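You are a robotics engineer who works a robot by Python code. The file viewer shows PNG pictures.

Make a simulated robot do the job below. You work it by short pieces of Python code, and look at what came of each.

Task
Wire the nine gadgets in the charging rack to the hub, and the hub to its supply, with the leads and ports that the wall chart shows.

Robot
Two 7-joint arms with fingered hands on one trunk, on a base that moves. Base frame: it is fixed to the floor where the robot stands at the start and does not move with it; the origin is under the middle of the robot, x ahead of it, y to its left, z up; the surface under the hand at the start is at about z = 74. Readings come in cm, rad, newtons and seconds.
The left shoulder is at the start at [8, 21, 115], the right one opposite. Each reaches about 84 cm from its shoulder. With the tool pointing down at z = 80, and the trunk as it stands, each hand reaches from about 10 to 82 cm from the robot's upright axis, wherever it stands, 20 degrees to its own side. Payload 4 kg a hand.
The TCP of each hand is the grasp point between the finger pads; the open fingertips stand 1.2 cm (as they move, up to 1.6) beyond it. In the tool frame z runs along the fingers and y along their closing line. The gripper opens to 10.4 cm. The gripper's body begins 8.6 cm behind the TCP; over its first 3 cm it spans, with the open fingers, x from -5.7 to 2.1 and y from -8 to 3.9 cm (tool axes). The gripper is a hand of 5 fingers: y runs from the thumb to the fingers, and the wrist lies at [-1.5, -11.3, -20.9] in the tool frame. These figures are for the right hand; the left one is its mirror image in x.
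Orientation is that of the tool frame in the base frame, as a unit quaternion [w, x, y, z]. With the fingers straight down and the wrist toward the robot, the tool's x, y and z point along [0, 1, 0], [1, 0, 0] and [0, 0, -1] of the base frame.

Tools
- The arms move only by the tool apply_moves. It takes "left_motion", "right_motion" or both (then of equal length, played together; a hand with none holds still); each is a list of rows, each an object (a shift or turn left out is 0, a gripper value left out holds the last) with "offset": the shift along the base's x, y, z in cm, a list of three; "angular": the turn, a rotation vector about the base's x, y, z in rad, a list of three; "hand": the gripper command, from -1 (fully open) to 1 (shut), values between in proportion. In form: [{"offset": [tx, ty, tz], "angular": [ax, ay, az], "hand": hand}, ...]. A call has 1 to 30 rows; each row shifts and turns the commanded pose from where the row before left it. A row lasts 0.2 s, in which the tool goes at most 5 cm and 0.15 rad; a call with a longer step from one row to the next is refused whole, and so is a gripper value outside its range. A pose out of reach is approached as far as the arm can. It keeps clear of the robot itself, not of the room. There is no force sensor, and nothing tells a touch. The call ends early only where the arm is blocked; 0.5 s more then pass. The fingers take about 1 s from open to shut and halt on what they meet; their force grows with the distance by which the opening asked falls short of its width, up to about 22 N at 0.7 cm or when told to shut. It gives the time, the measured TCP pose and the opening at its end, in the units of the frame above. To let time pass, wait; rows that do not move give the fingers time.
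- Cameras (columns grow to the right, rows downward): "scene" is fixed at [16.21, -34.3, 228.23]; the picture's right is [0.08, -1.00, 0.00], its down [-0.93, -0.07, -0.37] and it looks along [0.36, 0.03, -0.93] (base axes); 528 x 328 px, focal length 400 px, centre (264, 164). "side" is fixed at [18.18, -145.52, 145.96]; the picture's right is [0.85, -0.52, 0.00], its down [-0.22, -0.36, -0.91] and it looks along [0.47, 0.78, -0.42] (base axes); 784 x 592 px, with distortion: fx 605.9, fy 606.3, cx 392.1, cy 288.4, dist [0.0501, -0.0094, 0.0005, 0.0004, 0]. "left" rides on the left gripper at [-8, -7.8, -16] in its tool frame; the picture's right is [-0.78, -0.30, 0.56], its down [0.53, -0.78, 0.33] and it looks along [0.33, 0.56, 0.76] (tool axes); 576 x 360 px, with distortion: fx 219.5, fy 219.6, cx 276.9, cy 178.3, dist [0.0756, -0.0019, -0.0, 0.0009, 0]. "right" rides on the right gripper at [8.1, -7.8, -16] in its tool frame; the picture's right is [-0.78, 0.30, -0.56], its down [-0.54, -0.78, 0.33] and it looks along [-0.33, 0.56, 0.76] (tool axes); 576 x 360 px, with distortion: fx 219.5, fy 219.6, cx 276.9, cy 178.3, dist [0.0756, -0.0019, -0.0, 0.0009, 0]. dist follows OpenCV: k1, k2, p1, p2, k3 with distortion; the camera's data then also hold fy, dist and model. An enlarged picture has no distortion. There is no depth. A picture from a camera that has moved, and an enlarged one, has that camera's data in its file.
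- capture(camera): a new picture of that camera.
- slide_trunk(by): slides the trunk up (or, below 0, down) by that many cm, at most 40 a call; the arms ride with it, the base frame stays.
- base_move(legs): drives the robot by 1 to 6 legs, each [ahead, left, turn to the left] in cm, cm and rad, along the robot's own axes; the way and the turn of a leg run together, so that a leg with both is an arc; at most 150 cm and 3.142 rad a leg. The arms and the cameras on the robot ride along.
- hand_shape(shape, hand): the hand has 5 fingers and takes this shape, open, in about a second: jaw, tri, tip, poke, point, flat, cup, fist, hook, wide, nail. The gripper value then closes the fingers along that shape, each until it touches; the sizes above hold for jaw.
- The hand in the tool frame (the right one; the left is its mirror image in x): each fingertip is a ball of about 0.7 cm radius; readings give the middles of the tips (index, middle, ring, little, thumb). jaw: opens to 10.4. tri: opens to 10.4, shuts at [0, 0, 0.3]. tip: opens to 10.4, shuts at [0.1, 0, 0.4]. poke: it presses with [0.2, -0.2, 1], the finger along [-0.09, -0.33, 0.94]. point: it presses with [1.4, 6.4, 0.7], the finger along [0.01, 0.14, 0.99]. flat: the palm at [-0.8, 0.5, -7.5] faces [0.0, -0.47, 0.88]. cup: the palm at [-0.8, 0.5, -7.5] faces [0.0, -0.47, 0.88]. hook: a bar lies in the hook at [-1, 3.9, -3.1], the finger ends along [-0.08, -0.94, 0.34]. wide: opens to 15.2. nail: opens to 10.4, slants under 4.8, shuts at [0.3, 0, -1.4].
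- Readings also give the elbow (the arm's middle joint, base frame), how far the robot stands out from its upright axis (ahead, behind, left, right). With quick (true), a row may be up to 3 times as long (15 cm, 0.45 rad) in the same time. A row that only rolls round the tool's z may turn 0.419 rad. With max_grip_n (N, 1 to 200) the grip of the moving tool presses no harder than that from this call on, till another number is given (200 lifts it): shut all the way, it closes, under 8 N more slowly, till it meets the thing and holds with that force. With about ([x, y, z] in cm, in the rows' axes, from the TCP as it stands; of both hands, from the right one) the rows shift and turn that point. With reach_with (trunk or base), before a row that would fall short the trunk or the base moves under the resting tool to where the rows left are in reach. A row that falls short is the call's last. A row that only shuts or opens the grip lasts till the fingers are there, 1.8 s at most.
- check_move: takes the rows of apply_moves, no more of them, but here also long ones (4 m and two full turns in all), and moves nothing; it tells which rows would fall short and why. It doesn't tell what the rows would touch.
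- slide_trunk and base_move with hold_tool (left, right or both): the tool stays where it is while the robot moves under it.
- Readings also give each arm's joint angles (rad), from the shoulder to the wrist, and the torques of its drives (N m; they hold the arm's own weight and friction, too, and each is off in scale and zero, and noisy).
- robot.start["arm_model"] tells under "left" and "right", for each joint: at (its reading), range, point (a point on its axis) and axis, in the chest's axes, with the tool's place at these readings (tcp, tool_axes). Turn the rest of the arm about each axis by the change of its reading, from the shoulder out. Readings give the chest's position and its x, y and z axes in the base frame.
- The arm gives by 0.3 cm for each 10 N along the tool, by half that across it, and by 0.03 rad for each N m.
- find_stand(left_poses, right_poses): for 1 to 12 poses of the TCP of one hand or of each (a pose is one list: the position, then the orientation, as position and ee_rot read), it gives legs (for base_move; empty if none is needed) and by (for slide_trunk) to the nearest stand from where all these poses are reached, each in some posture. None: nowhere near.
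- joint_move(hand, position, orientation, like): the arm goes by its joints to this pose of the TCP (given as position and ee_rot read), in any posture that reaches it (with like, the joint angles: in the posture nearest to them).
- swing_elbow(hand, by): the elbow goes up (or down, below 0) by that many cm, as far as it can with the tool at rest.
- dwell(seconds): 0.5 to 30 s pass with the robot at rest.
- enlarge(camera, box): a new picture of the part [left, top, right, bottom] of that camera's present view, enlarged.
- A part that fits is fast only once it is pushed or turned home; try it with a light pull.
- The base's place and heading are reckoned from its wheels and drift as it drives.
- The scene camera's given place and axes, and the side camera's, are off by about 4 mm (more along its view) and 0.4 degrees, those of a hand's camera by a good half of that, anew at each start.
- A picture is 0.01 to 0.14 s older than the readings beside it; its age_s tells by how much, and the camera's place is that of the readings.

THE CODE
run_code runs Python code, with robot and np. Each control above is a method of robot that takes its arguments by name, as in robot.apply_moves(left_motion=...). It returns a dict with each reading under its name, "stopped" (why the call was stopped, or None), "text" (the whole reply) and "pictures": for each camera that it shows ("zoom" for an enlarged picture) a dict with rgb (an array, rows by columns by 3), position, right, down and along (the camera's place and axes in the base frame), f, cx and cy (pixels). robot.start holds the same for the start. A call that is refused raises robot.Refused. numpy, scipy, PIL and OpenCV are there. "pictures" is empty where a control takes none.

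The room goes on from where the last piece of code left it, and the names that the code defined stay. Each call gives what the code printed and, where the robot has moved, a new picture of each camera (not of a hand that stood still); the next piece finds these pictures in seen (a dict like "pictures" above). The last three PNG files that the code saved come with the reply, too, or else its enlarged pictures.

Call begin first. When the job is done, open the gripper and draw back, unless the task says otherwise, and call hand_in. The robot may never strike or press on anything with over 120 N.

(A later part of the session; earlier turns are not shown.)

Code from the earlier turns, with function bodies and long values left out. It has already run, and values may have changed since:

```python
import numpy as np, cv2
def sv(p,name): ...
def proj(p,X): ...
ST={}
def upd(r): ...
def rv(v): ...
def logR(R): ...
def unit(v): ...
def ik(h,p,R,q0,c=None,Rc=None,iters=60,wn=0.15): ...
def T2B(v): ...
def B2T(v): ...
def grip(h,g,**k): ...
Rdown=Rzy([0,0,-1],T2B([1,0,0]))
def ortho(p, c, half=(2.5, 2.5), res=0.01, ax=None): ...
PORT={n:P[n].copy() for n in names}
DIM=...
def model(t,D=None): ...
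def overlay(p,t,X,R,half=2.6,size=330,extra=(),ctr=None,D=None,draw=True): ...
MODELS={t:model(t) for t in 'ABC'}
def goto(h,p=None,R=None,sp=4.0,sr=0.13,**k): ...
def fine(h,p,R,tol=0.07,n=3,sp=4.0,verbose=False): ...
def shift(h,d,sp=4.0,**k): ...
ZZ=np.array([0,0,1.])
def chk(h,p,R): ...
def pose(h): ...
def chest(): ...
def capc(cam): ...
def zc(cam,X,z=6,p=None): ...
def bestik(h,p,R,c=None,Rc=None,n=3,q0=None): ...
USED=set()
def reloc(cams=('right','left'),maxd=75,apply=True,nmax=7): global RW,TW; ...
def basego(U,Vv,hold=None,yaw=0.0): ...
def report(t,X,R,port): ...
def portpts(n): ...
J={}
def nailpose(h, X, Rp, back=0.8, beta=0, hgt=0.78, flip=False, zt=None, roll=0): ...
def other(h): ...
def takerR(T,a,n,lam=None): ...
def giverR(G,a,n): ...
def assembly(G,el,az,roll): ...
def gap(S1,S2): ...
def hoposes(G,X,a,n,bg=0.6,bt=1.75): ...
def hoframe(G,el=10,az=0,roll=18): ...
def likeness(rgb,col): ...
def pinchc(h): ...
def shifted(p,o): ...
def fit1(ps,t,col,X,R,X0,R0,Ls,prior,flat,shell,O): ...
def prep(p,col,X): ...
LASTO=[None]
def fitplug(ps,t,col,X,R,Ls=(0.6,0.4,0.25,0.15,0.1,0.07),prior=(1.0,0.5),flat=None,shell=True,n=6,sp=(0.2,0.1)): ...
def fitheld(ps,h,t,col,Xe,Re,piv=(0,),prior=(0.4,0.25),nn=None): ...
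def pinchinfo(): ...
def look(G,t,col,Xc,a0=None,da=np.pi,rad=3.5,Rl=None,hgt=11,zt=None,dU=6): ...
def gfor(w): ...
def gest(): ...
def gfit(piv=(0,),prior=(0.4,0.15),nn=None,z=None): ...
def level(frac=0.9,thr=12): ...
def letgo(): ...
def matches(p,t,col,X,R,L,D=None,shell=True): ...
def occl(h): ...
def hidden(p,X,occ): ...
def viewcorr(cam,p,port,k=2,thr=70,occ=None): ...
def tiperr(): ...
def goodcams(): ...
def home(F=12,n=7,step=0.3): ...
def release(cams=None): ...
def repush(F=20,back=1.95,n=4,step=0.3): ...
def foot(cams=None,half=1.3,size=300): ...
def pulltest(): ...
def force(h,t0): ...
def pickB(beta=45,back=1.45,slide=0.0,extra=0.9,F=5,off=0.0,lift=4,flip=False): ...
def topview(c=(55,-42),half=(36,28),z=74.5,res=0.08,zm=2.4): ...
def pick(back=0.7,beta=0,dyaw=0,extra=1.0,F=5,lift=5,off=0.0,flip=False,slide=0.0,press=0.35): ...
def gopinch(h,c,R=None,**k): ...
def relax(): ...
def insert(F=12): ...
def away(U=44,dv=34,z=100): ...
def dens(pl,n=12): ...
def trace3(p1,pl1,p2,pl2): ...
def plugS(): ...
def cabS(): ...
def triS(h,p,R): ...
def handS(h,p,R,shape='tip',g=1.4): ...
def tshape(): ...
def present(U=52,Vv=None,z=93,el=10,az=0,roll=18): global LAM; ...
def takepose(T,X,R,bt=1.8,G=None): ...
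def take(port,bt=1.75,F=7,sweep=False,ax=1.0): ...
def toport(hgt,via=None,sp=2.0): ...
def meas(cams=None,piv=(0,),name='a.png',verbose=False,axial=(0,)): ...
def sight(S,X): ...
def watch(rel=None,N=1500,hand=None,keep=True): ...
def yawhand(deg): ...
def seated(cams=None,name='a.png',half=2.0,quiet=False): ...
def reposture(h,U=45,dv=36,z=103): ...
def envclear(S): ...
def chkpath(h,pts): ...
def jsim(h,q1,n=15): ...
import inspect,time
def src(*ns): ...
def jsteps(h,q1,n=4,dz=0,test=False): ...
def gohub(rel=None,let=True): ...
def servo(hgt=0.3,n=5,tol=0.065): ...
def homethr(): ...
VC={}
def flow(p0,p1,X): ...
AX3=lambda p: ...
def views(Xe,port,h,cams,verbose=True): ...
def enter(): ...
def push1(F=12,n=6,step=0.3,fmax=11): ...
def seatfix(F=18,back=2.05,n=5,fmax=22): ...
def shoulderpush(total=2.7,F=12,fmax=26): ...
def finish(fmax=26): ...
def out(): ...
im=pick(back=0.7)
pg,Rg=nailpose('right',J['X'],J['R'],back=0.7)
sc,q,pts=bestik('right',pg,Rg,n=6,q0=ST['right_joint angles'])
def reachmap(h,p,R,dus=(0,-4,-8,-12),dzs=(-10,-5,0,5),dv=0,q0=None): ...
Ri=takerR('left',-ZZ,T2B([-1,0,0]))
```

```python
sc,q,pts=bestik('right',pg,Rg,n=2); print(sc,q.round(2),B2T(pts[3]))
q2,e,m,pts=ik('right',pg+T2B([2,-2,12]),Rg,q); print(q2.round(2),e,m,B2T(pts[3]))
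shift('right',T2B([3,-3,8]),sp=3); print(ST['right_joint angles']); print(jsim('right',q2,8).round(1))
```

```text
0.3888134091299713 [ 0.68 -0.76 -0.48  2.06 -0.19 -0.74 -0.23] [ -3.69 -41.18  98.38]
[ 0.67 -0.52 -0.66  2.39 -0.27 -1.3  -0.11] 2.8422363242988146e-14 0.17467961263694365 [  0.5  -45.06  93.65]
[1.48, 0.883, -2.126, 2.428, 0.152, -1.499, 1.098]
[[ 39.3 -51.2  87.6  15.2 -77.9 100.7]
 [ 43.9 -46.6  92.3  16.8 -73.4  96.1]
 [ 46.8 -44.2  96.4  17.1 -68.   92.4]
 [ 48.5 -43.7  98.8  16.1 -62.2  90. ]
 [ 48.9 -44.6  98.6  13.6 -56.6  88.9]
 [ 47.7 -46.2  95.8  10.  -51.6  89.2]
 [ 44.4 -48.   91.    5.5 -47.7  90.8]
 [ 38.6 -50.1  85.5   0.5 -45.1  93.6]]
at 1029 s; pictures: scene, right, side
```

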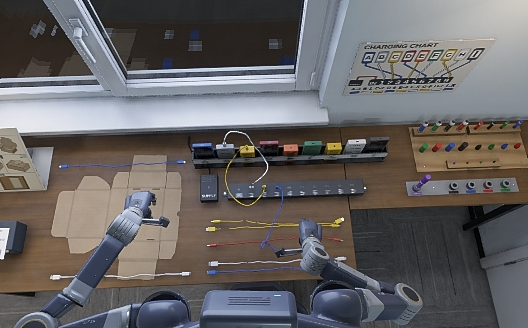

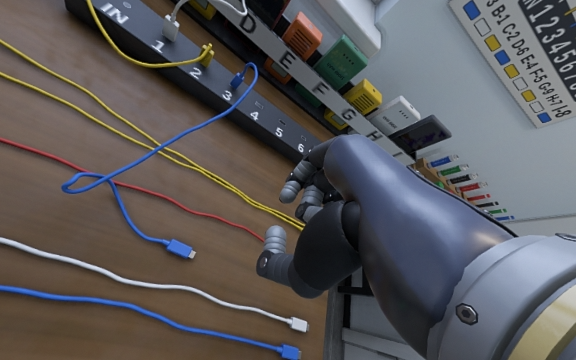

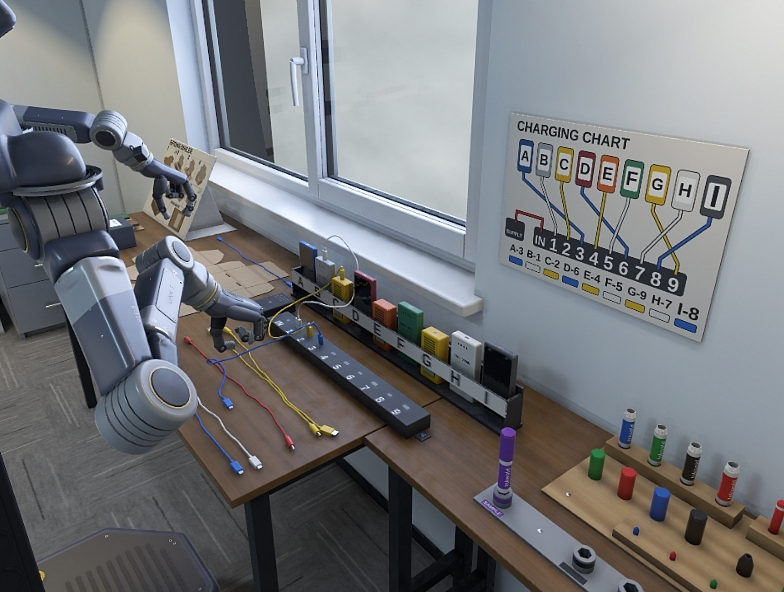

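```python
goto('right',T2B([50,-56,98]),Rdown); reposture('left',U=50,dv=30,z=101)
basego(-2,-33.4); reloc()
im=look('right','C','blue',T2B([36.5,-48,74.4]),a0=T2B([0,-1,0]),da=0.9,rad=2.5,dU=6); b=pick(back=0.7); sv(np.hstack([im[:280],b]) if b is not None else im,'a.png'); print(ST['right_joint angles'])
```

```text
[1.257, 1.101, -1.105, 2.072, 0.969, -1.616, 0.487] [ 20.08  13.24 104.59]
base [ -2.03 -33.86   0.02] None
reloc [-0.    0.04] 0.02 [('rIN', 0.09), ('r4', 0.02), ('r5', 0.01), ('rE', 0.06), ('rF', 0.06), ('rG', 0.03), ('lSUP', 0.08), ('lIN', 0.08), ('lA', 0.02)]
lying [ 36.5  -48.64  74.43] [-0.08 -1.   -0.  ] [103.]
coarse 1.16
clear {'hub': 15.6, 'rack': 29.7, 'E': 31.01, 'sup': 31.5}
corr [0.32 0.   0.  ] [69.]
down [ 0.1   0.02 -0.24] [0.56, 0.64] [-1.87, 2.28, 1.25, 2.33, -0.13, 0.23, 0.09]
opening 0.85 [0.3, 0.98, -1.48] [0.27, -1.33, -1.58]
[1.403, 0.642, -2.164, 2.033, -0.033, -1.278, 1.061]
at 1044 s; pictures: scene, right, left, side, a.png
```

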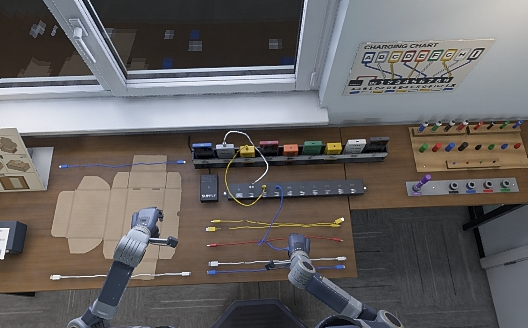

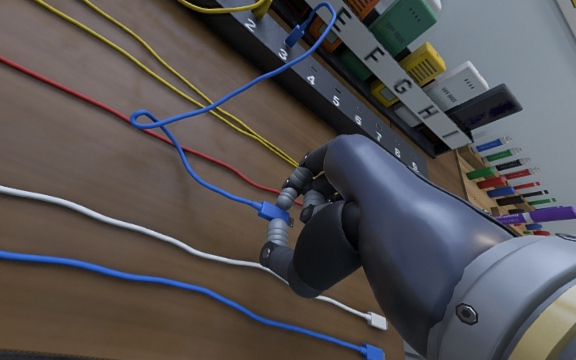

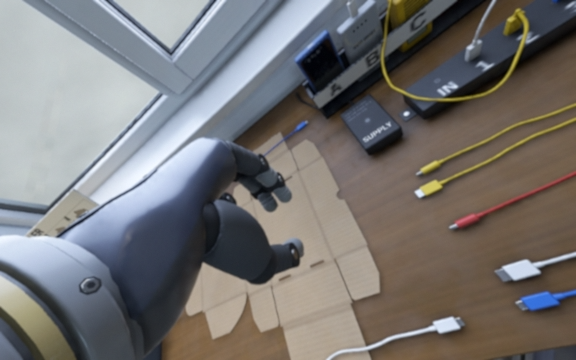

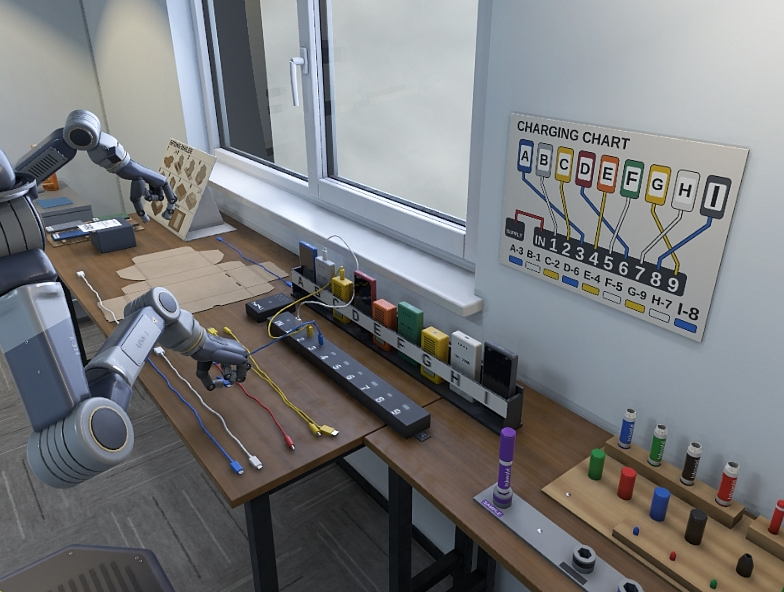

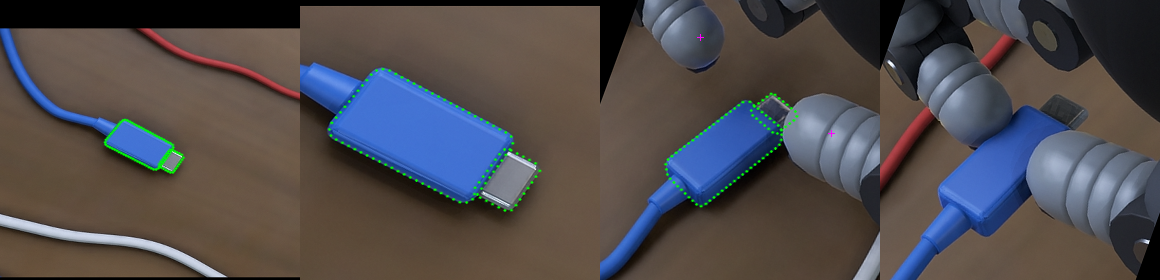

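```python
im=present(U=47)
if im is not None:
    print(ST['left_joint angles']); sv(im,'a.png')
```

```text
open 0.89 [ 20.82 -62.94  94.45] [ 6.17 -5.4  89.61]
gfit [67. 46.] [ 47.01 -33.74  93.04] axis [-0.03 -0.99  0.11] pinch at [-0.2   0.27 -0.56] off [-0.14 -0.37]
[1.288, 0.26, -0.92, 2.035, 1.086, -1.637, 1.845]
at 1055 s; pictures: scene, right, left, side, a.png
```

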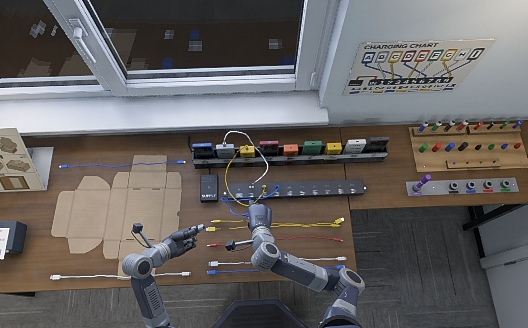

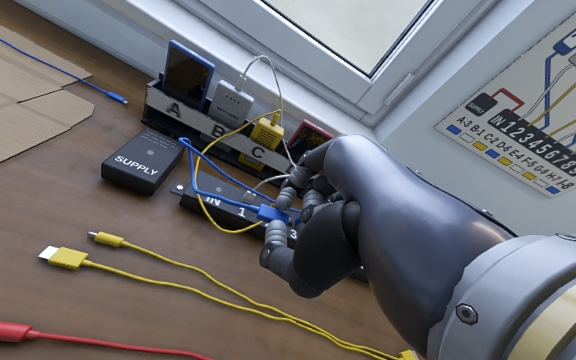

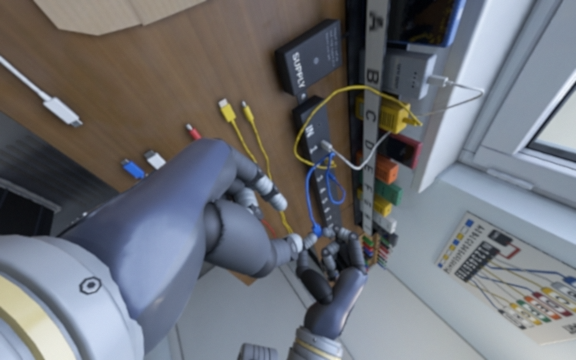

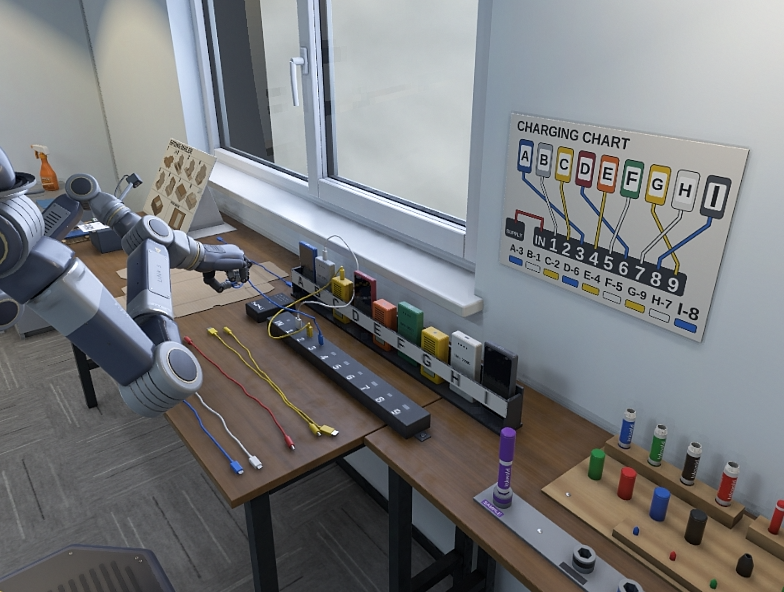

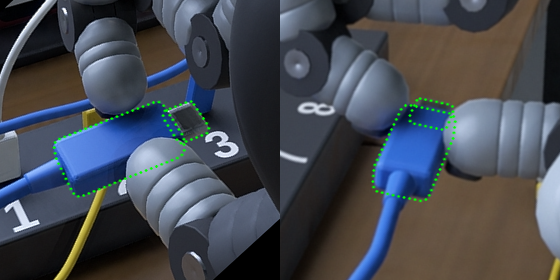

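```python
upd(robot.swing_elbow(hand='left',by=4))
im=take('A',bt=1.9,sweep=True)
if im is not None: sv(im,'a.png')
print(ST['left_joint angles'])
```

```text
gap 0.37 0.78 every row is in reach
gfit [40. 43.] [ 47.08 -33.69  92.93] axis [-0.01 -0.97  0.23] pinch at [-0.23  0.47 -0.41] off [-0.33  0.28]
T 0.62 [[-0.09, 0.89, 0.37], [0.94, -0.39, -5.56]] [-0.03, -0.87, 0.33]
[1.11, 0.525, -1.48, 1.696, 1.421, -0.937, 2.236]
at 1065 s; pictures: scene, left, side, a.png
```

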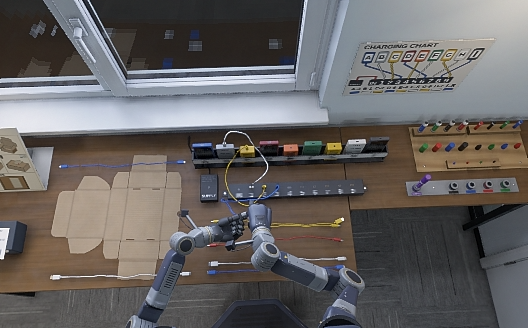

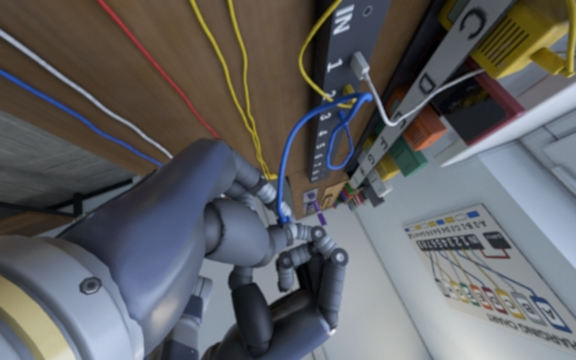

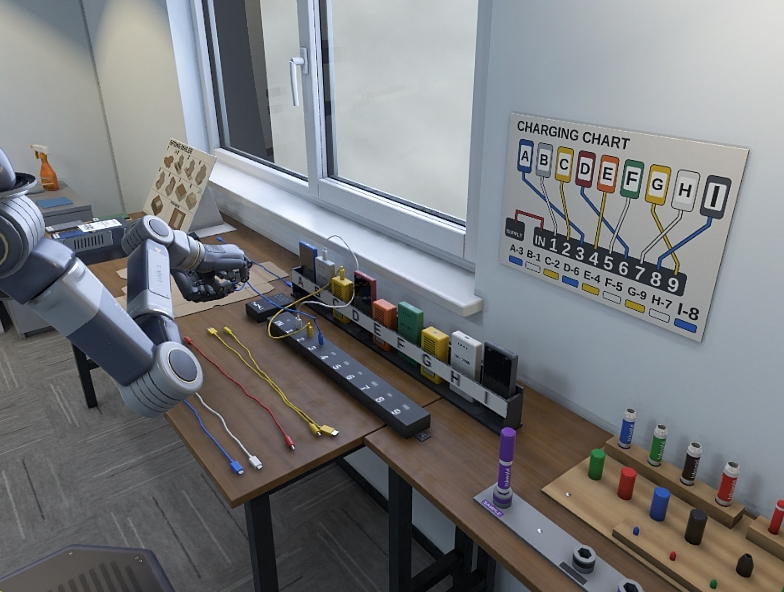

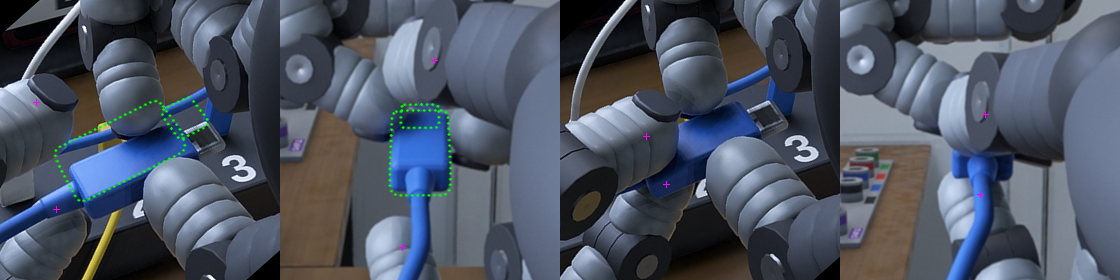

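```python
letgo()
p0,R0=pose('left'); Ri=takerR('left',-ZZ,T2B([-1,0,0]))
pm=T2B([52,-24,99]); Rm=rv(logR(Ri@R0.T)*0.5)@R0
print(chkpath('left',[(pm,Rm),(T2B([56,-18,101]),Ri)]))
goto('left',pm,Rm,sp=2,sr=0.1); goto('left',T2B([55,-19,101]),Ri,sp=2,sr=0.1); goto('right',T2B([46,-50,100]),Rdown); print(ST['left_joint angles'])
basego(5.5,-33.4); reloc(); VC.clear()
if toport(7,via=[-10,0,0]) and toport(2.5):
    print(ST['left_joint angles']); watch(rel=[-24,-18,12]); a=meas(piv=(-12,0,12),verbose=True); pinchinfo()
```

```text
T open 0.41
every row is in reach
[0.867, 1.353, -1.335, 1.634, 1.215, -1.066, 0.867]
base [  5.41 -32.91   0.02] None
reloc [ 0.09 -0.04] 0.04 [('rIN', 0.07), ('r4', 0.07), ('r5', 0.08), ('rD', 0.03), ('lIN', 0.01), ('l4', 0.03), ('l5', 0.04), ('l6', 0.06), ('lD', 0.04), ('lE', 0.04), ('lG', 0.05)]
[0.586, 1.307, -1.286, 0.965, 1.374, -0.899, 0.398]
sight [4.8 3.4 3.3]
watch cam at [-24.45 -16.46  14.97] [ 32.98 -67.17 100.14]
  left [('D', [-0.1, 0.03, -0.06], 197)]
  right [('A', [0.03, 0.06, 0.12], 102)]
[18. 87. 68.  8.] [] lean 25.1 tip-port [-0.27  0.48  2.04] tilt(U,V) [-2.4  3.3] yaw -4.1
tips tool [-0.09, 0.89, 0.37] [-0.05, -0.92, 0.32] in plug [ 0.16 -0.84 -2.1 ] [ 0.23  0.97 -2.05]
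at 1085 s; pictures: scene, right, left, side, a.png
```

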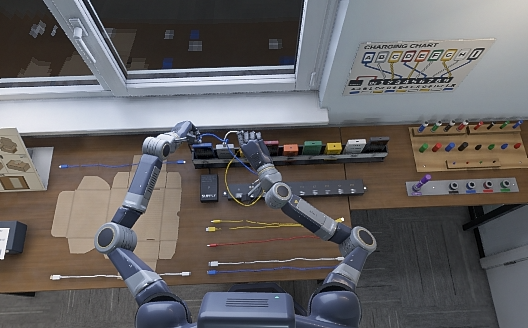

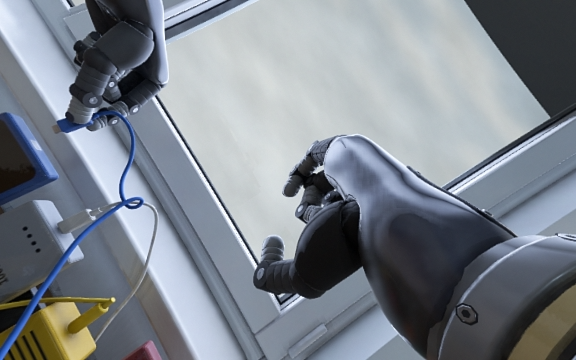

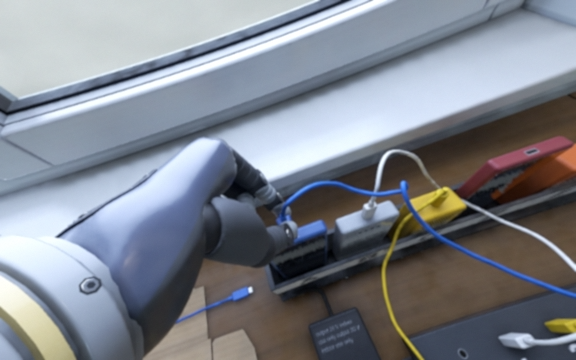

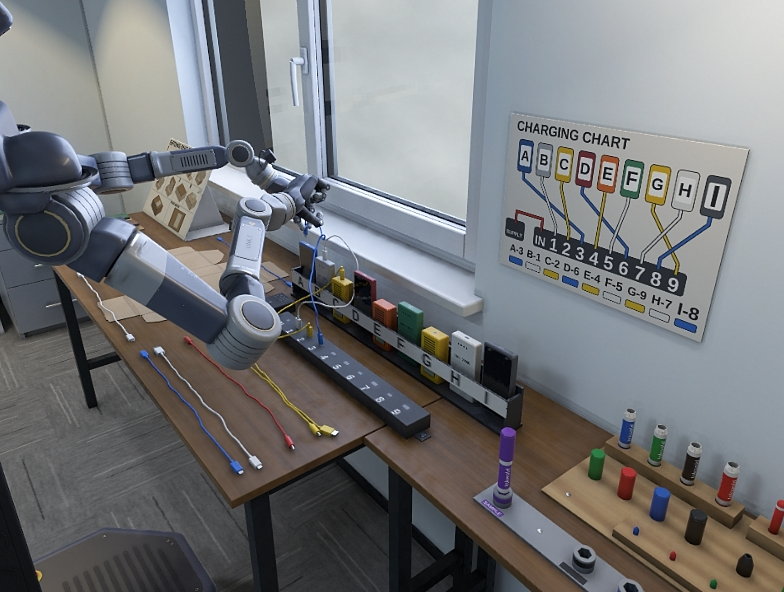

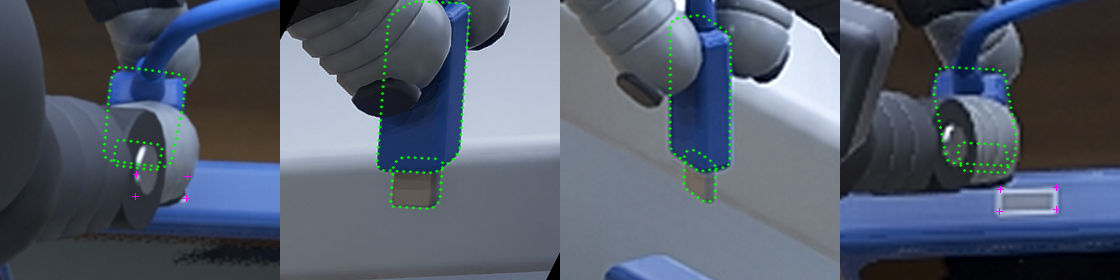

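```python
ok=insert(F=12)
```

```text
[17. 86. 75.] ['nocorr'] lean 28.7 tip-port [0.08 0.01 0.29] tilt(U,V) [ 0.3 -0.1] yaw -0.6
[17. 88. 73.] [] lean 28.6 tip-port [ 0.01 -0.03  0.28] tilt(U,V) [ 0.6 -0.1] yaw 0.1
[17. 88. 75.] ['nocorr'] lean 28.6 tip-port [ 0.01 -0.04  0.24] tilt(U,V) [ 0.5 -0.5] yaw -1.3
[18. 66. 55.] ['nocorr'] lean 28.7 tip-port [-0.1  -0.06 -0.11] tilt(U,V) [-2.9 -1.2] yaw -3.2
[17. 62. 54.] [] lean 28.7 tip-port [-0.07 -0.03 -0.15] tilt(U,V) [-0.9 -0.1] yaw -1.5
   gap 0.5 f [ 2.6 -0.6 -6.9] pinch [ 0.11 -0.02 -1.96]
[21. 51. 44.] ['nocorr'] lean 28.7 tip-port [-0.1  -0.06 -0.27] tilt(U,V) [-1.   4.1] yaw -1.3
   gap 0.38 f [-1.2  0.7 -3.5] pinch [-0.    0.   -1.41]
[21. 46. 41.] [] lean 28.8 tip-port [-0.07 -0.   -0.29] tilt(U,V) [1.8 4.3] yaw -3.2
   gap 0.36 f [ 3.4 -0.5 -7.5] pinch [-0.27  0.09 -1.38]
[18. 47. 38.] [] lean 29.0 tip-port [-0.13 -0.07 -0.3 ] tilt(U,V) [-2.8  1.9] yaw -3.8
   gap 0.35 f [  3.4  -0.1 -10.4] pinch [-0.12 -0.09 -1.32]
[19. 36. 35.] ['nocorr', 'nocorr'] lean 29.0 tip-port [-0.34 -0.48 -0.4 ] tilt(U,V) [-1.5  1. ] yaw -0.2
   gap 0.25 f [-1.2  1.1 -9. ] pinch [-0.6  -0.27 -1.07]
insert False
at 1092 s; pictures: scene, left, side, a.png
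```

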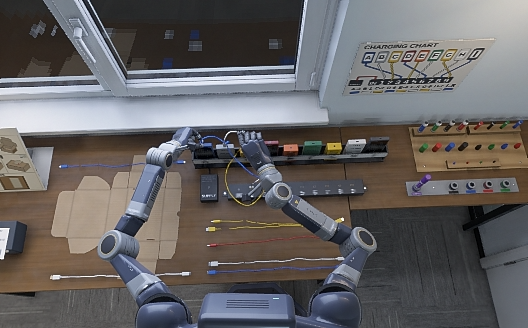

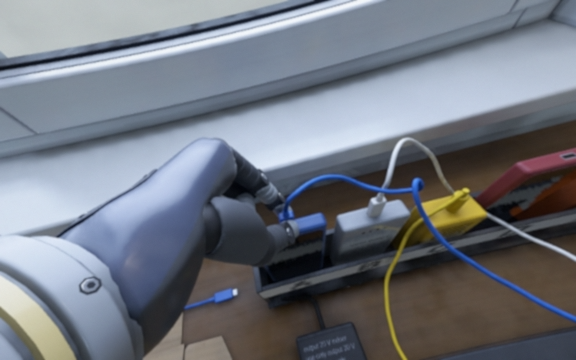

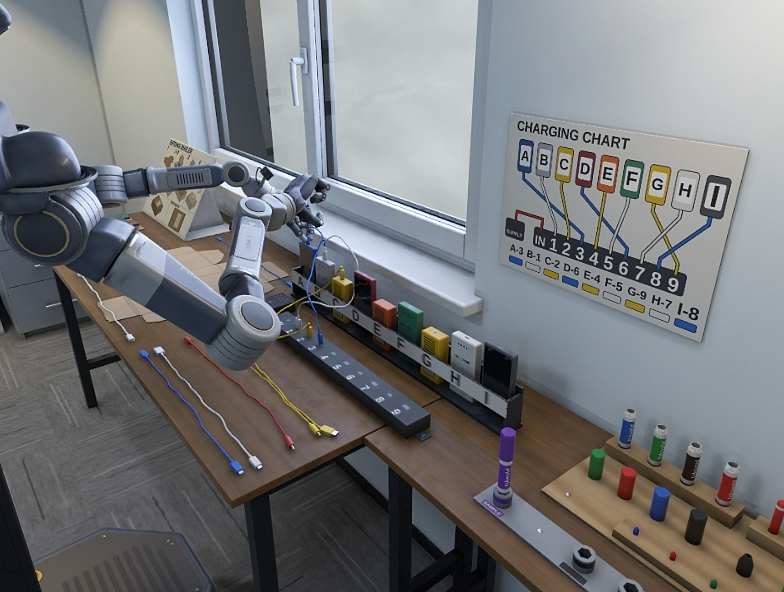

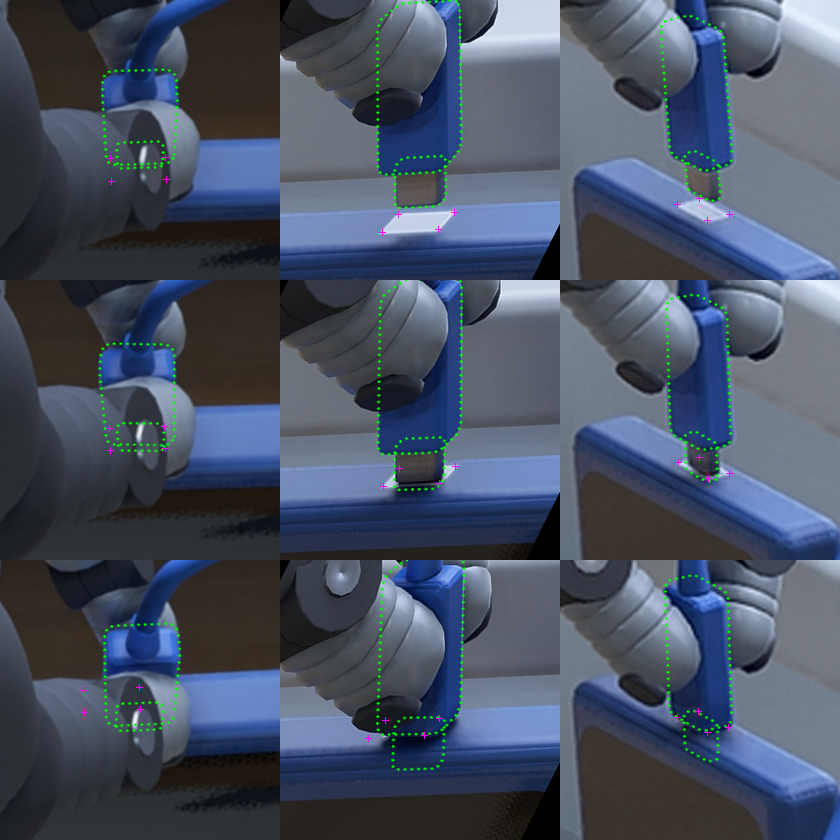

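```python
h='left'; f=force(h,J['t0']); shift(h,[0,0,0.27]); grip(h,0.58); shift(h,[0,0,1.0])
p=capc('right'); vc=VC[('right','A')]; print(flow(vc['p'],p,PORT['A']),p['position']-vc['p']['position'],chest()[0])
a=seated(name=None); b=foot(('right','side'),half=1.3,size=420); sv(np.vstack([a,b]),'a.png')
```

```text
None [ 0.01 -0.1   0.05] [  9.62 -32.12 118.85]
seated: gap 0.05 [32. 41. 54.] tip-port [ 0.03  0.04 -0.6 ] tilt(U,V) [2.3 1.5] yaw -0.3
at 1095 s; pictures: scene, left, side, a.png
```

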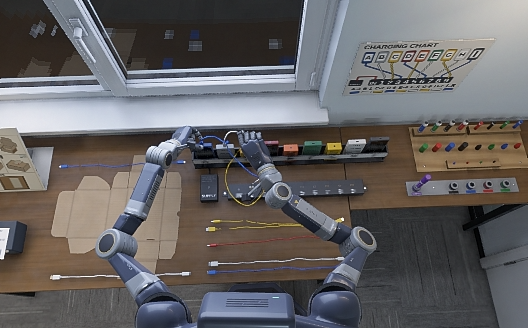

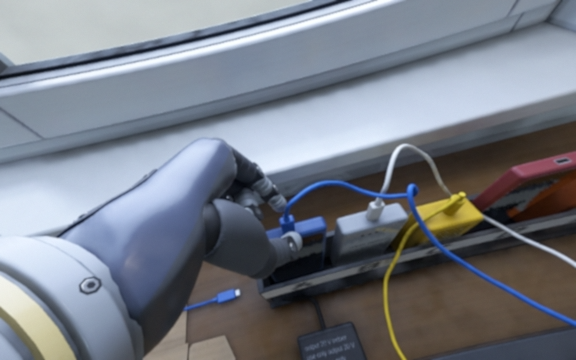

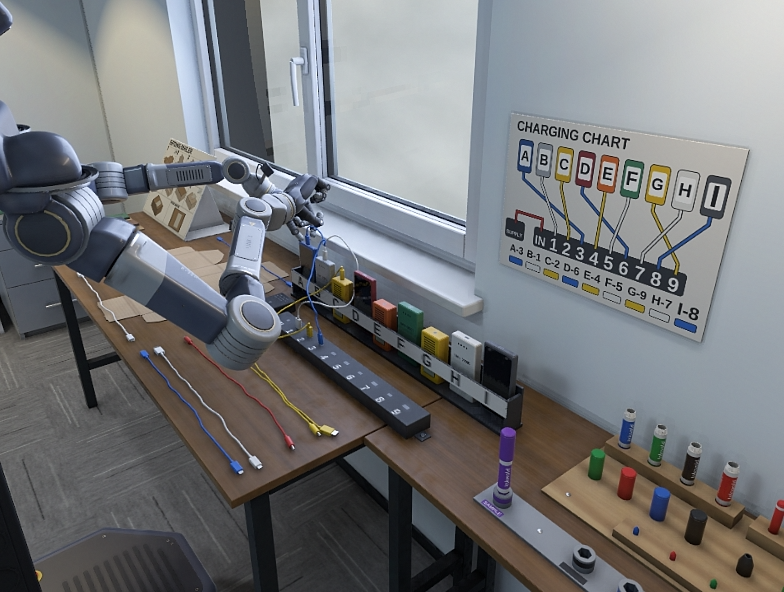

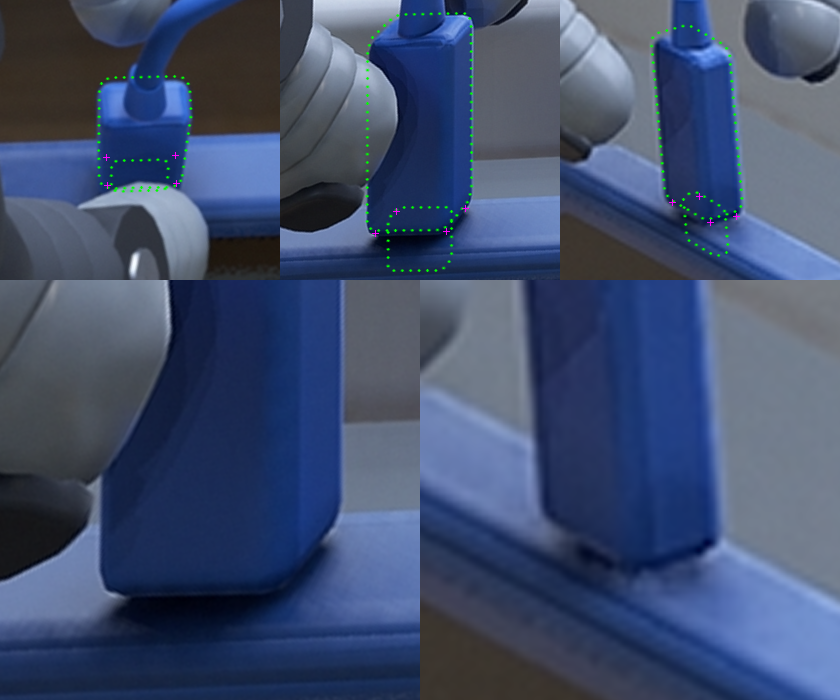

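```python
def flow(p0,p1,X):
    g0=cv2.cvtColor(p0['rgb'],cv2.COLOR_RGB2GRAY); g1=cv2.cvtColor(p1['rgb'],cv2.COLOR_RGB2GRAY); c=np.array(proj(p0,X))
    m=np.zeros(g0.shape,np.uint8); cv2.circle(m,(int(c[0]),int(c[1])),210,255,-1)
    if p0.get('cam')=='right': m[130:,245:]=0
    elif p0.get('cam')=='left': m[130:,:310]=0
    f=cv2.goodFeaturesToTrack(g0,300,0.004,5,mask=m)
    if f is None: return None
    n_=lambda g:np.clip((g-cv2.GaussianBlur(g,(0,0),8))*2+128,0,255).astype(np.uint8)
    g,s,e=cv2.calcOpticalFlowPyrLK(n_(g0.astype(np.float32)),n_(g1.astype(np.float32)),f,None,winSize=(15,15),maxLevel=1); d=(g-f).reshape(-1,2)[s.ravel()>0]; d=d[np.linalg.norm(d,axis=1)<3]
    if len(d)<8: return None
    n=(np.linalg.norm(d[:,None]-d[None],axis=2)<0.2).sum(1); k=n.argmax()
    return d[np.linalg.norm(d-d[k],axis=1)<0.25].mean(0) if n[k]>=8 else None
print(flow(vc['p'],p,PORT['A']),p.get('cam'))
a=seated(name=None); b=seatfix(); sv(np.vstack([a,b,foot(('right','side'),half=1.3,size=420)]),'a.png')
```

```text
[-0.7   0.12] right
seated: gap 0.04 [31. 41. 54.] tip-port [ 0.04  0.06 -0.61] tilt(U,V) [2.2 1.6] yaw -0.4
   fix [(6, 0.04, [-2.0, -0.0]), (9, 0.04, [-1.0, -0.0]), (12, 0.05, [-1.0, -0.0]), (15, 0.06, [-1.0, 0.0]), (18, 0.04, [-2.0, -2.0])]
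seated: gap 0.08 [29. 38. 59.] tip-port [-0.    0.03 -0.57] tilt(U,V) [ 0.2 -0.1] yaw -2.5
at 1105 s; pictures: scene, left, side, a.png
```

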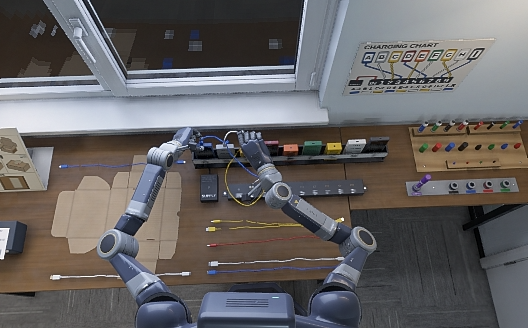

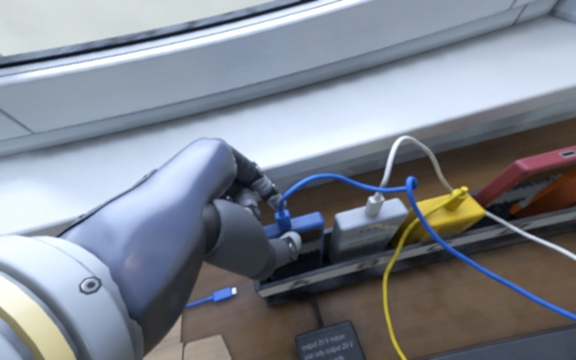

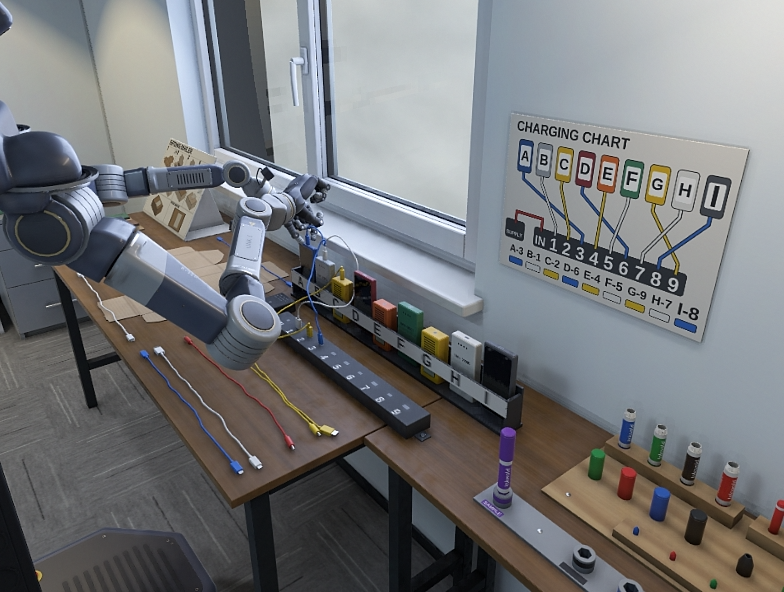

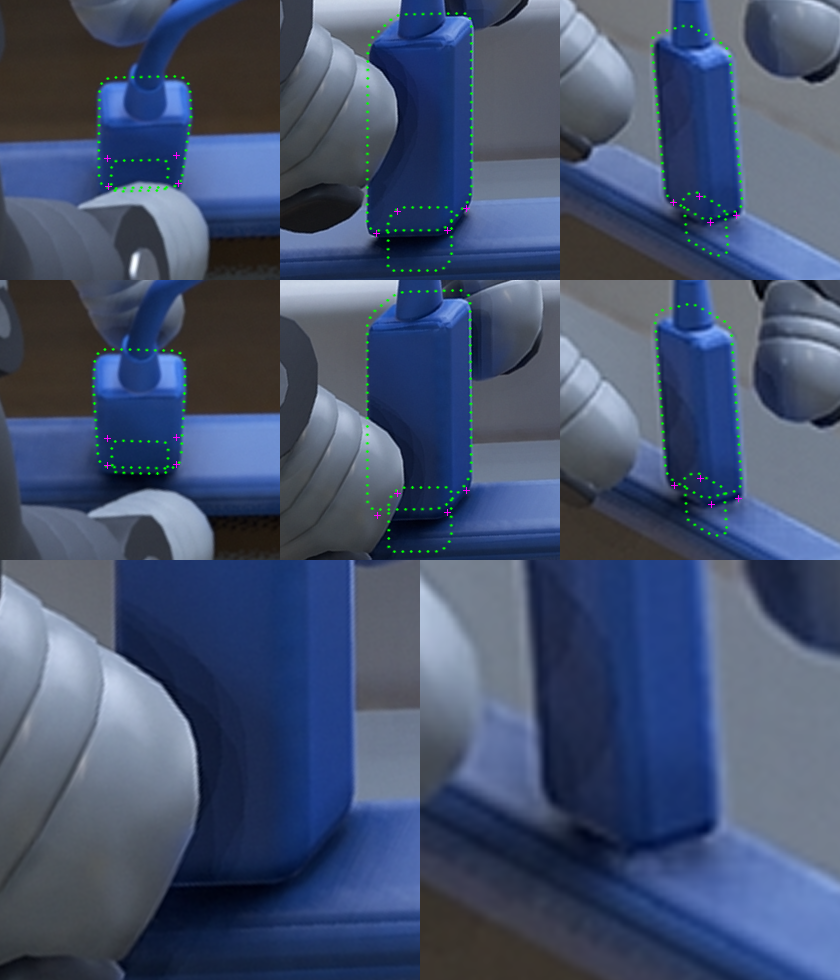

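```python
def seated(cams=None,name='a.png',half=2.0,quiet=False,hs=(-0.07,0.08,0.25)):
    port,t=J['port'],J['t']; x=T2B([0,1,0]); Re=np.c_[x,np.cross(-ZZ,x),-ZZ]
    ps=views(PORT[port]+[0,0,0.1],port,J['h'],cams or J['cams'],False); best=None
    for g in hs:
        X,R,s=fitplug(ps,t,J['col'],PORT[port]+[0,0,g],Re,Ls=(0.3,0.2,0.15,0.1,0.07),prior=(0.2,0.1),shell=False,n=2,sp=(0.05,0.03))
        if best is None or s.sum()>best[2].sum(): best=(X,R,s,LASTO[0])
    X,R,s,O=best; J['X'],J['R'],J['s']=X,R,s
    if not quiet: print('seated: gap',round(float(X[2]-PORT[port][2]),2),s,end=' '); report(t,X,R,port)
    im=np.hstack([overlay(shifted(p,o),t,X,R,half=half,size=280,extra=portpts(port),ctr=X+[0,0,1.0]) for p,o in zip(ps,O)])
    if name: sv(im,name)
    return im
shift('left',T2B([0,1.5,2.0]),sp=1); shift('left',T2B([-1,3,2]),sp=1.5); t=time.time(); a=seated(name=None); print(time.time()-t); USED.add('A'); shift('left',T2B([-8,4,4]),sp=3)
sv(np.vstack([a,foot(('right','side'),half=1.3,size=420)]),'a.png'); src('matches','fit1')
```

```text
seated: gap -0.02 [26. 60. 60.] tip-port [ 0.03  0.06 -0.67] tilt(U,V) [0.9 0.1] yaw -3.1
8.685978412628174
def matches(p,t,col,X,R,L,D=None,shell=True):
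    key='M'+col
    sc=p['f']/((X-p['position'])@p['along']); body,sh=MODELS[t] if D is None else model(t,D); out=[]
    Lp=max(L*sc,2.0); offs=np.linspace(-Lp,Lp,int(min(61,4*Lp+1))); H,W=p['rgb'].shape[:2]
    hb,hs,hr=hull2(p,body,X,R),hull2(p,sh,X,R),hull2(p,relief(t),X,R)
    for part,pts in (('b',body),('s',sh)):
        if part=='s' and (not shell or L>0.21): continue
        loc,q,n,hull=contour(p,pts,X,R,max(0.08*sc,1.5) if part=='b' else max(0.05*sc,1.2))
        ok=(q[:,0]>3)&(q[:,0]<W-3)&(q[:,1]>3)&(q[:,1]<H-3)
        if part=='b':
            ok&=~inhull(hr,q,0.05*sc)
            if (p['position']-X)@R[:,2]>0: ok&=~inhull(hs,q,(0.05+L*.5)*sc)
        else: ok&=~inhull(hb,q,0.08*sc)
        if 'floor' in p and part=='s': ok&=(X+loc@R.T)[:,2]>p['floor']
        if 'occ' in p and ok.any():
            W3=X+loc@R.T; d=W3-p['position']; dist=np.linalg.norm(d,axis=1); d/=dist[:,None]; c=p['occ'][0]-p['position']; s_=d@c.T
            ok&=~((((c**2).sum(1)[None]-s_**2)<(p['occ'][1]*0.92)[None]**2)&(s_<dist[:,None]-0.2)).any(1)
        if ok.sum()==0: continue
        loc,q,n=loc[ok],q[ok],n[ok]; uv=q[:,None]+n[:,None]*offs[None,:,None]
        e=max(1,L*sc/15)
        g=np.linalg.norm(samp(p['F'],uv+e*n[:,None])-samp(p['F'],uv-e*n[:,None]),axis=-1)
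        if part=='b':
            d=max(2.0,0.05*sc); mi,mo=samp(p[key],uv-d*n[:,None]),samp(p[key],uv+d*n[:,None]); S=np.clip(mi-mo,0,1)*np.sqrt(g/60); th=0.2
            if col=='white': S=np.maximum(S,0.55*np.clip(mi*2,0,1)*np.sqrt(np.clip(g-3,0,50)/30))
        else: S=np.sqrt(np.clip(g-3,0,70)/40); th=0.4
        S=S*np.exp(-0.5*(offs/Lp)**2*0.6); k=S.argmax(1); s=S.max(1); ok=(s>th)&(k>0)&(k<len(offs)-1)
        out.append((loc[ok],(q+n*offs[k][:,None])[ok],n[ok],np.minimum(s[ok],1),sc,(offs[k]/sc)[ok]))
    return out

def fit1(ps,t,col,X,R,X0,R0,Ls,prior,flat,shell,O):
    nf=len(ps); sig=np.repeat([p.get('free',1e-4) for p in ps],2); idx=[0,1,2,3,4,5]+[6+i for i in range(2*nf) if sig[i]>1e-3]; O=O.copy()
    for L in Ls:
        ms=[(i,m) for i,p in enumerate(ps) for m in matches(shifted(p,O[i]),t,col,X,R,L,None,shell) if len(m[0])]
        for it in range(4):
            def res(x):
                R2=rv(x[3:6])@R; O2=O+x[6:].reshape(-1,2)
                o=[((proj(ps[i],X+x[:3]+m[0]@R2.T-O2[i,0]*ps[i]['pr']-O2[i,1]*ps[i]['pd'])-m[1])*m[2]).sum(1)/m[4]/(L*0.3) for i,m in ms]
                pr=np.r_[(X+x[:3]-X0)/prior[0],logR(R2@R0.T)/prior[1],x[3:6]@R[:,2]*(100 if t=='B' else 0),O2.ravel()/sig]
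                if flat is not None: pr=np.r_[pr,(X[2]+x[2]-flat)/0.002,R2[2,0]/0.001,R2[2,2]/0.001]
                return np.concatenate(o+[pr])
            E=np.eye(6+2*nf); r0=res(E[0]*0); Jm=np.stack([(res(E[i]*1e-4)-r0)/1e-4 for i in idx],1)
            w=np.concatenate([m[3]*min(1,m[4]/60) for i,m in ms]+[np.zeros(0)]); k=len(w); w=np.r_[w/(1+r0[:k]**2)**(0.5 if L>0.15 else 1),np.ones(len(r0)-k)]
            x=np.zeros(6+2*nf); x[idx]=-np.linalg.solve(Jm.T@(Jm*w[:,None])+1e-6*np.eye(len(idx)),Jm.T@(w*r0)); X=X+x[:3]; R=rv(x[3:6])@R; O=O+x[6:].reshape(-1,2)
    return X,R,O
at 1109 s; pictures: scene, left, side, a.png
```

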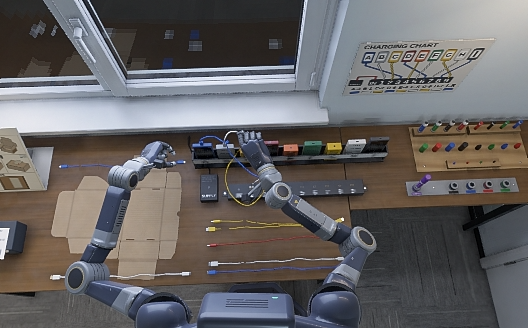

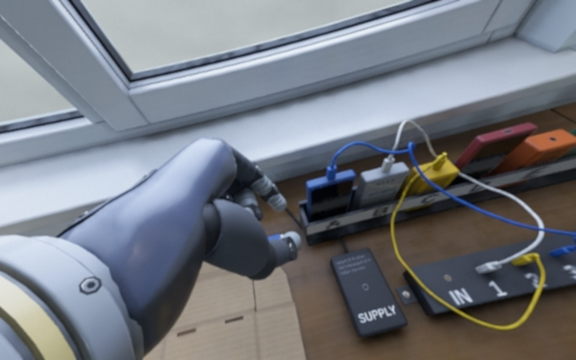

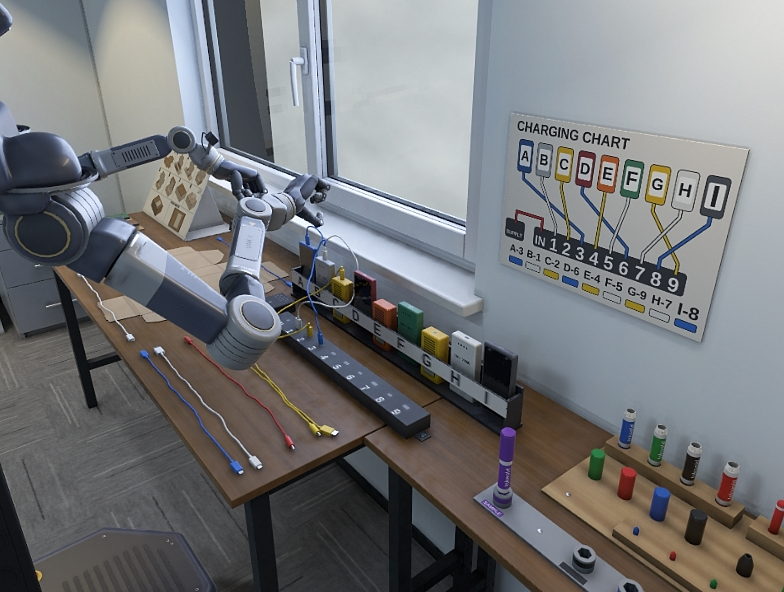

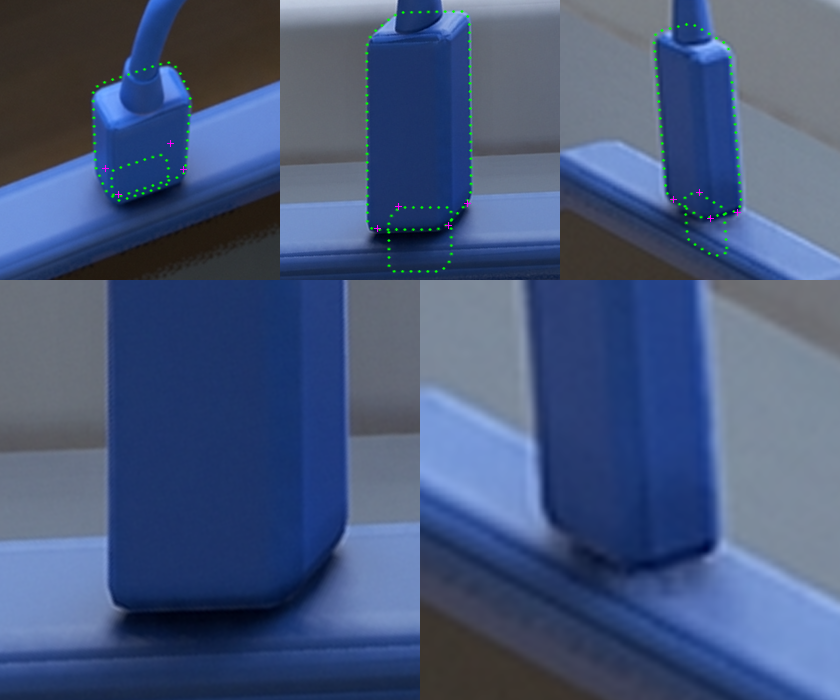

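```python
MODELS['C']=model('C')
shift('right',T2B([-10,-4,2]),sp=3); goto('right',T2B([50,-60,100]),Rdown); print(ST['right_joint angles'])
upd(robot.hand_shape(shape='nail',hand='left')); goto('left',T2B([54,-6,98]),Rdown); print(ST['left_joint angles'])
im=look('left','A','yellow',T2B([46.3,-17.3,74.4]),a0=T2B([0,1,0]),da=0.6,rad=2); sv(im,'a.png'); print(ST['left_joint angles'])
sv(ortho(zc('right',T2B([47,-52,74.3]),1.5),T2B([47,-52,74.3]),(22,8),0.04),'b.png')
```

```text
[1.227, 1.045, -1.122, 2.117, 0.883, -1.655, 0.541]
[1.21, 1.431, -1.463, 1.962, 1.044, -1.237, 0.764]
lying [ 46.43 -16.48  74.48] [-0.  1. -0.] [153.]
coarse 1.08
[1.154, 1.14, -1.806, 1.93, 0.565, -1.105, 0.965]
at 1121 s; pictures: scene, right, left, side, a.png, b.png
```

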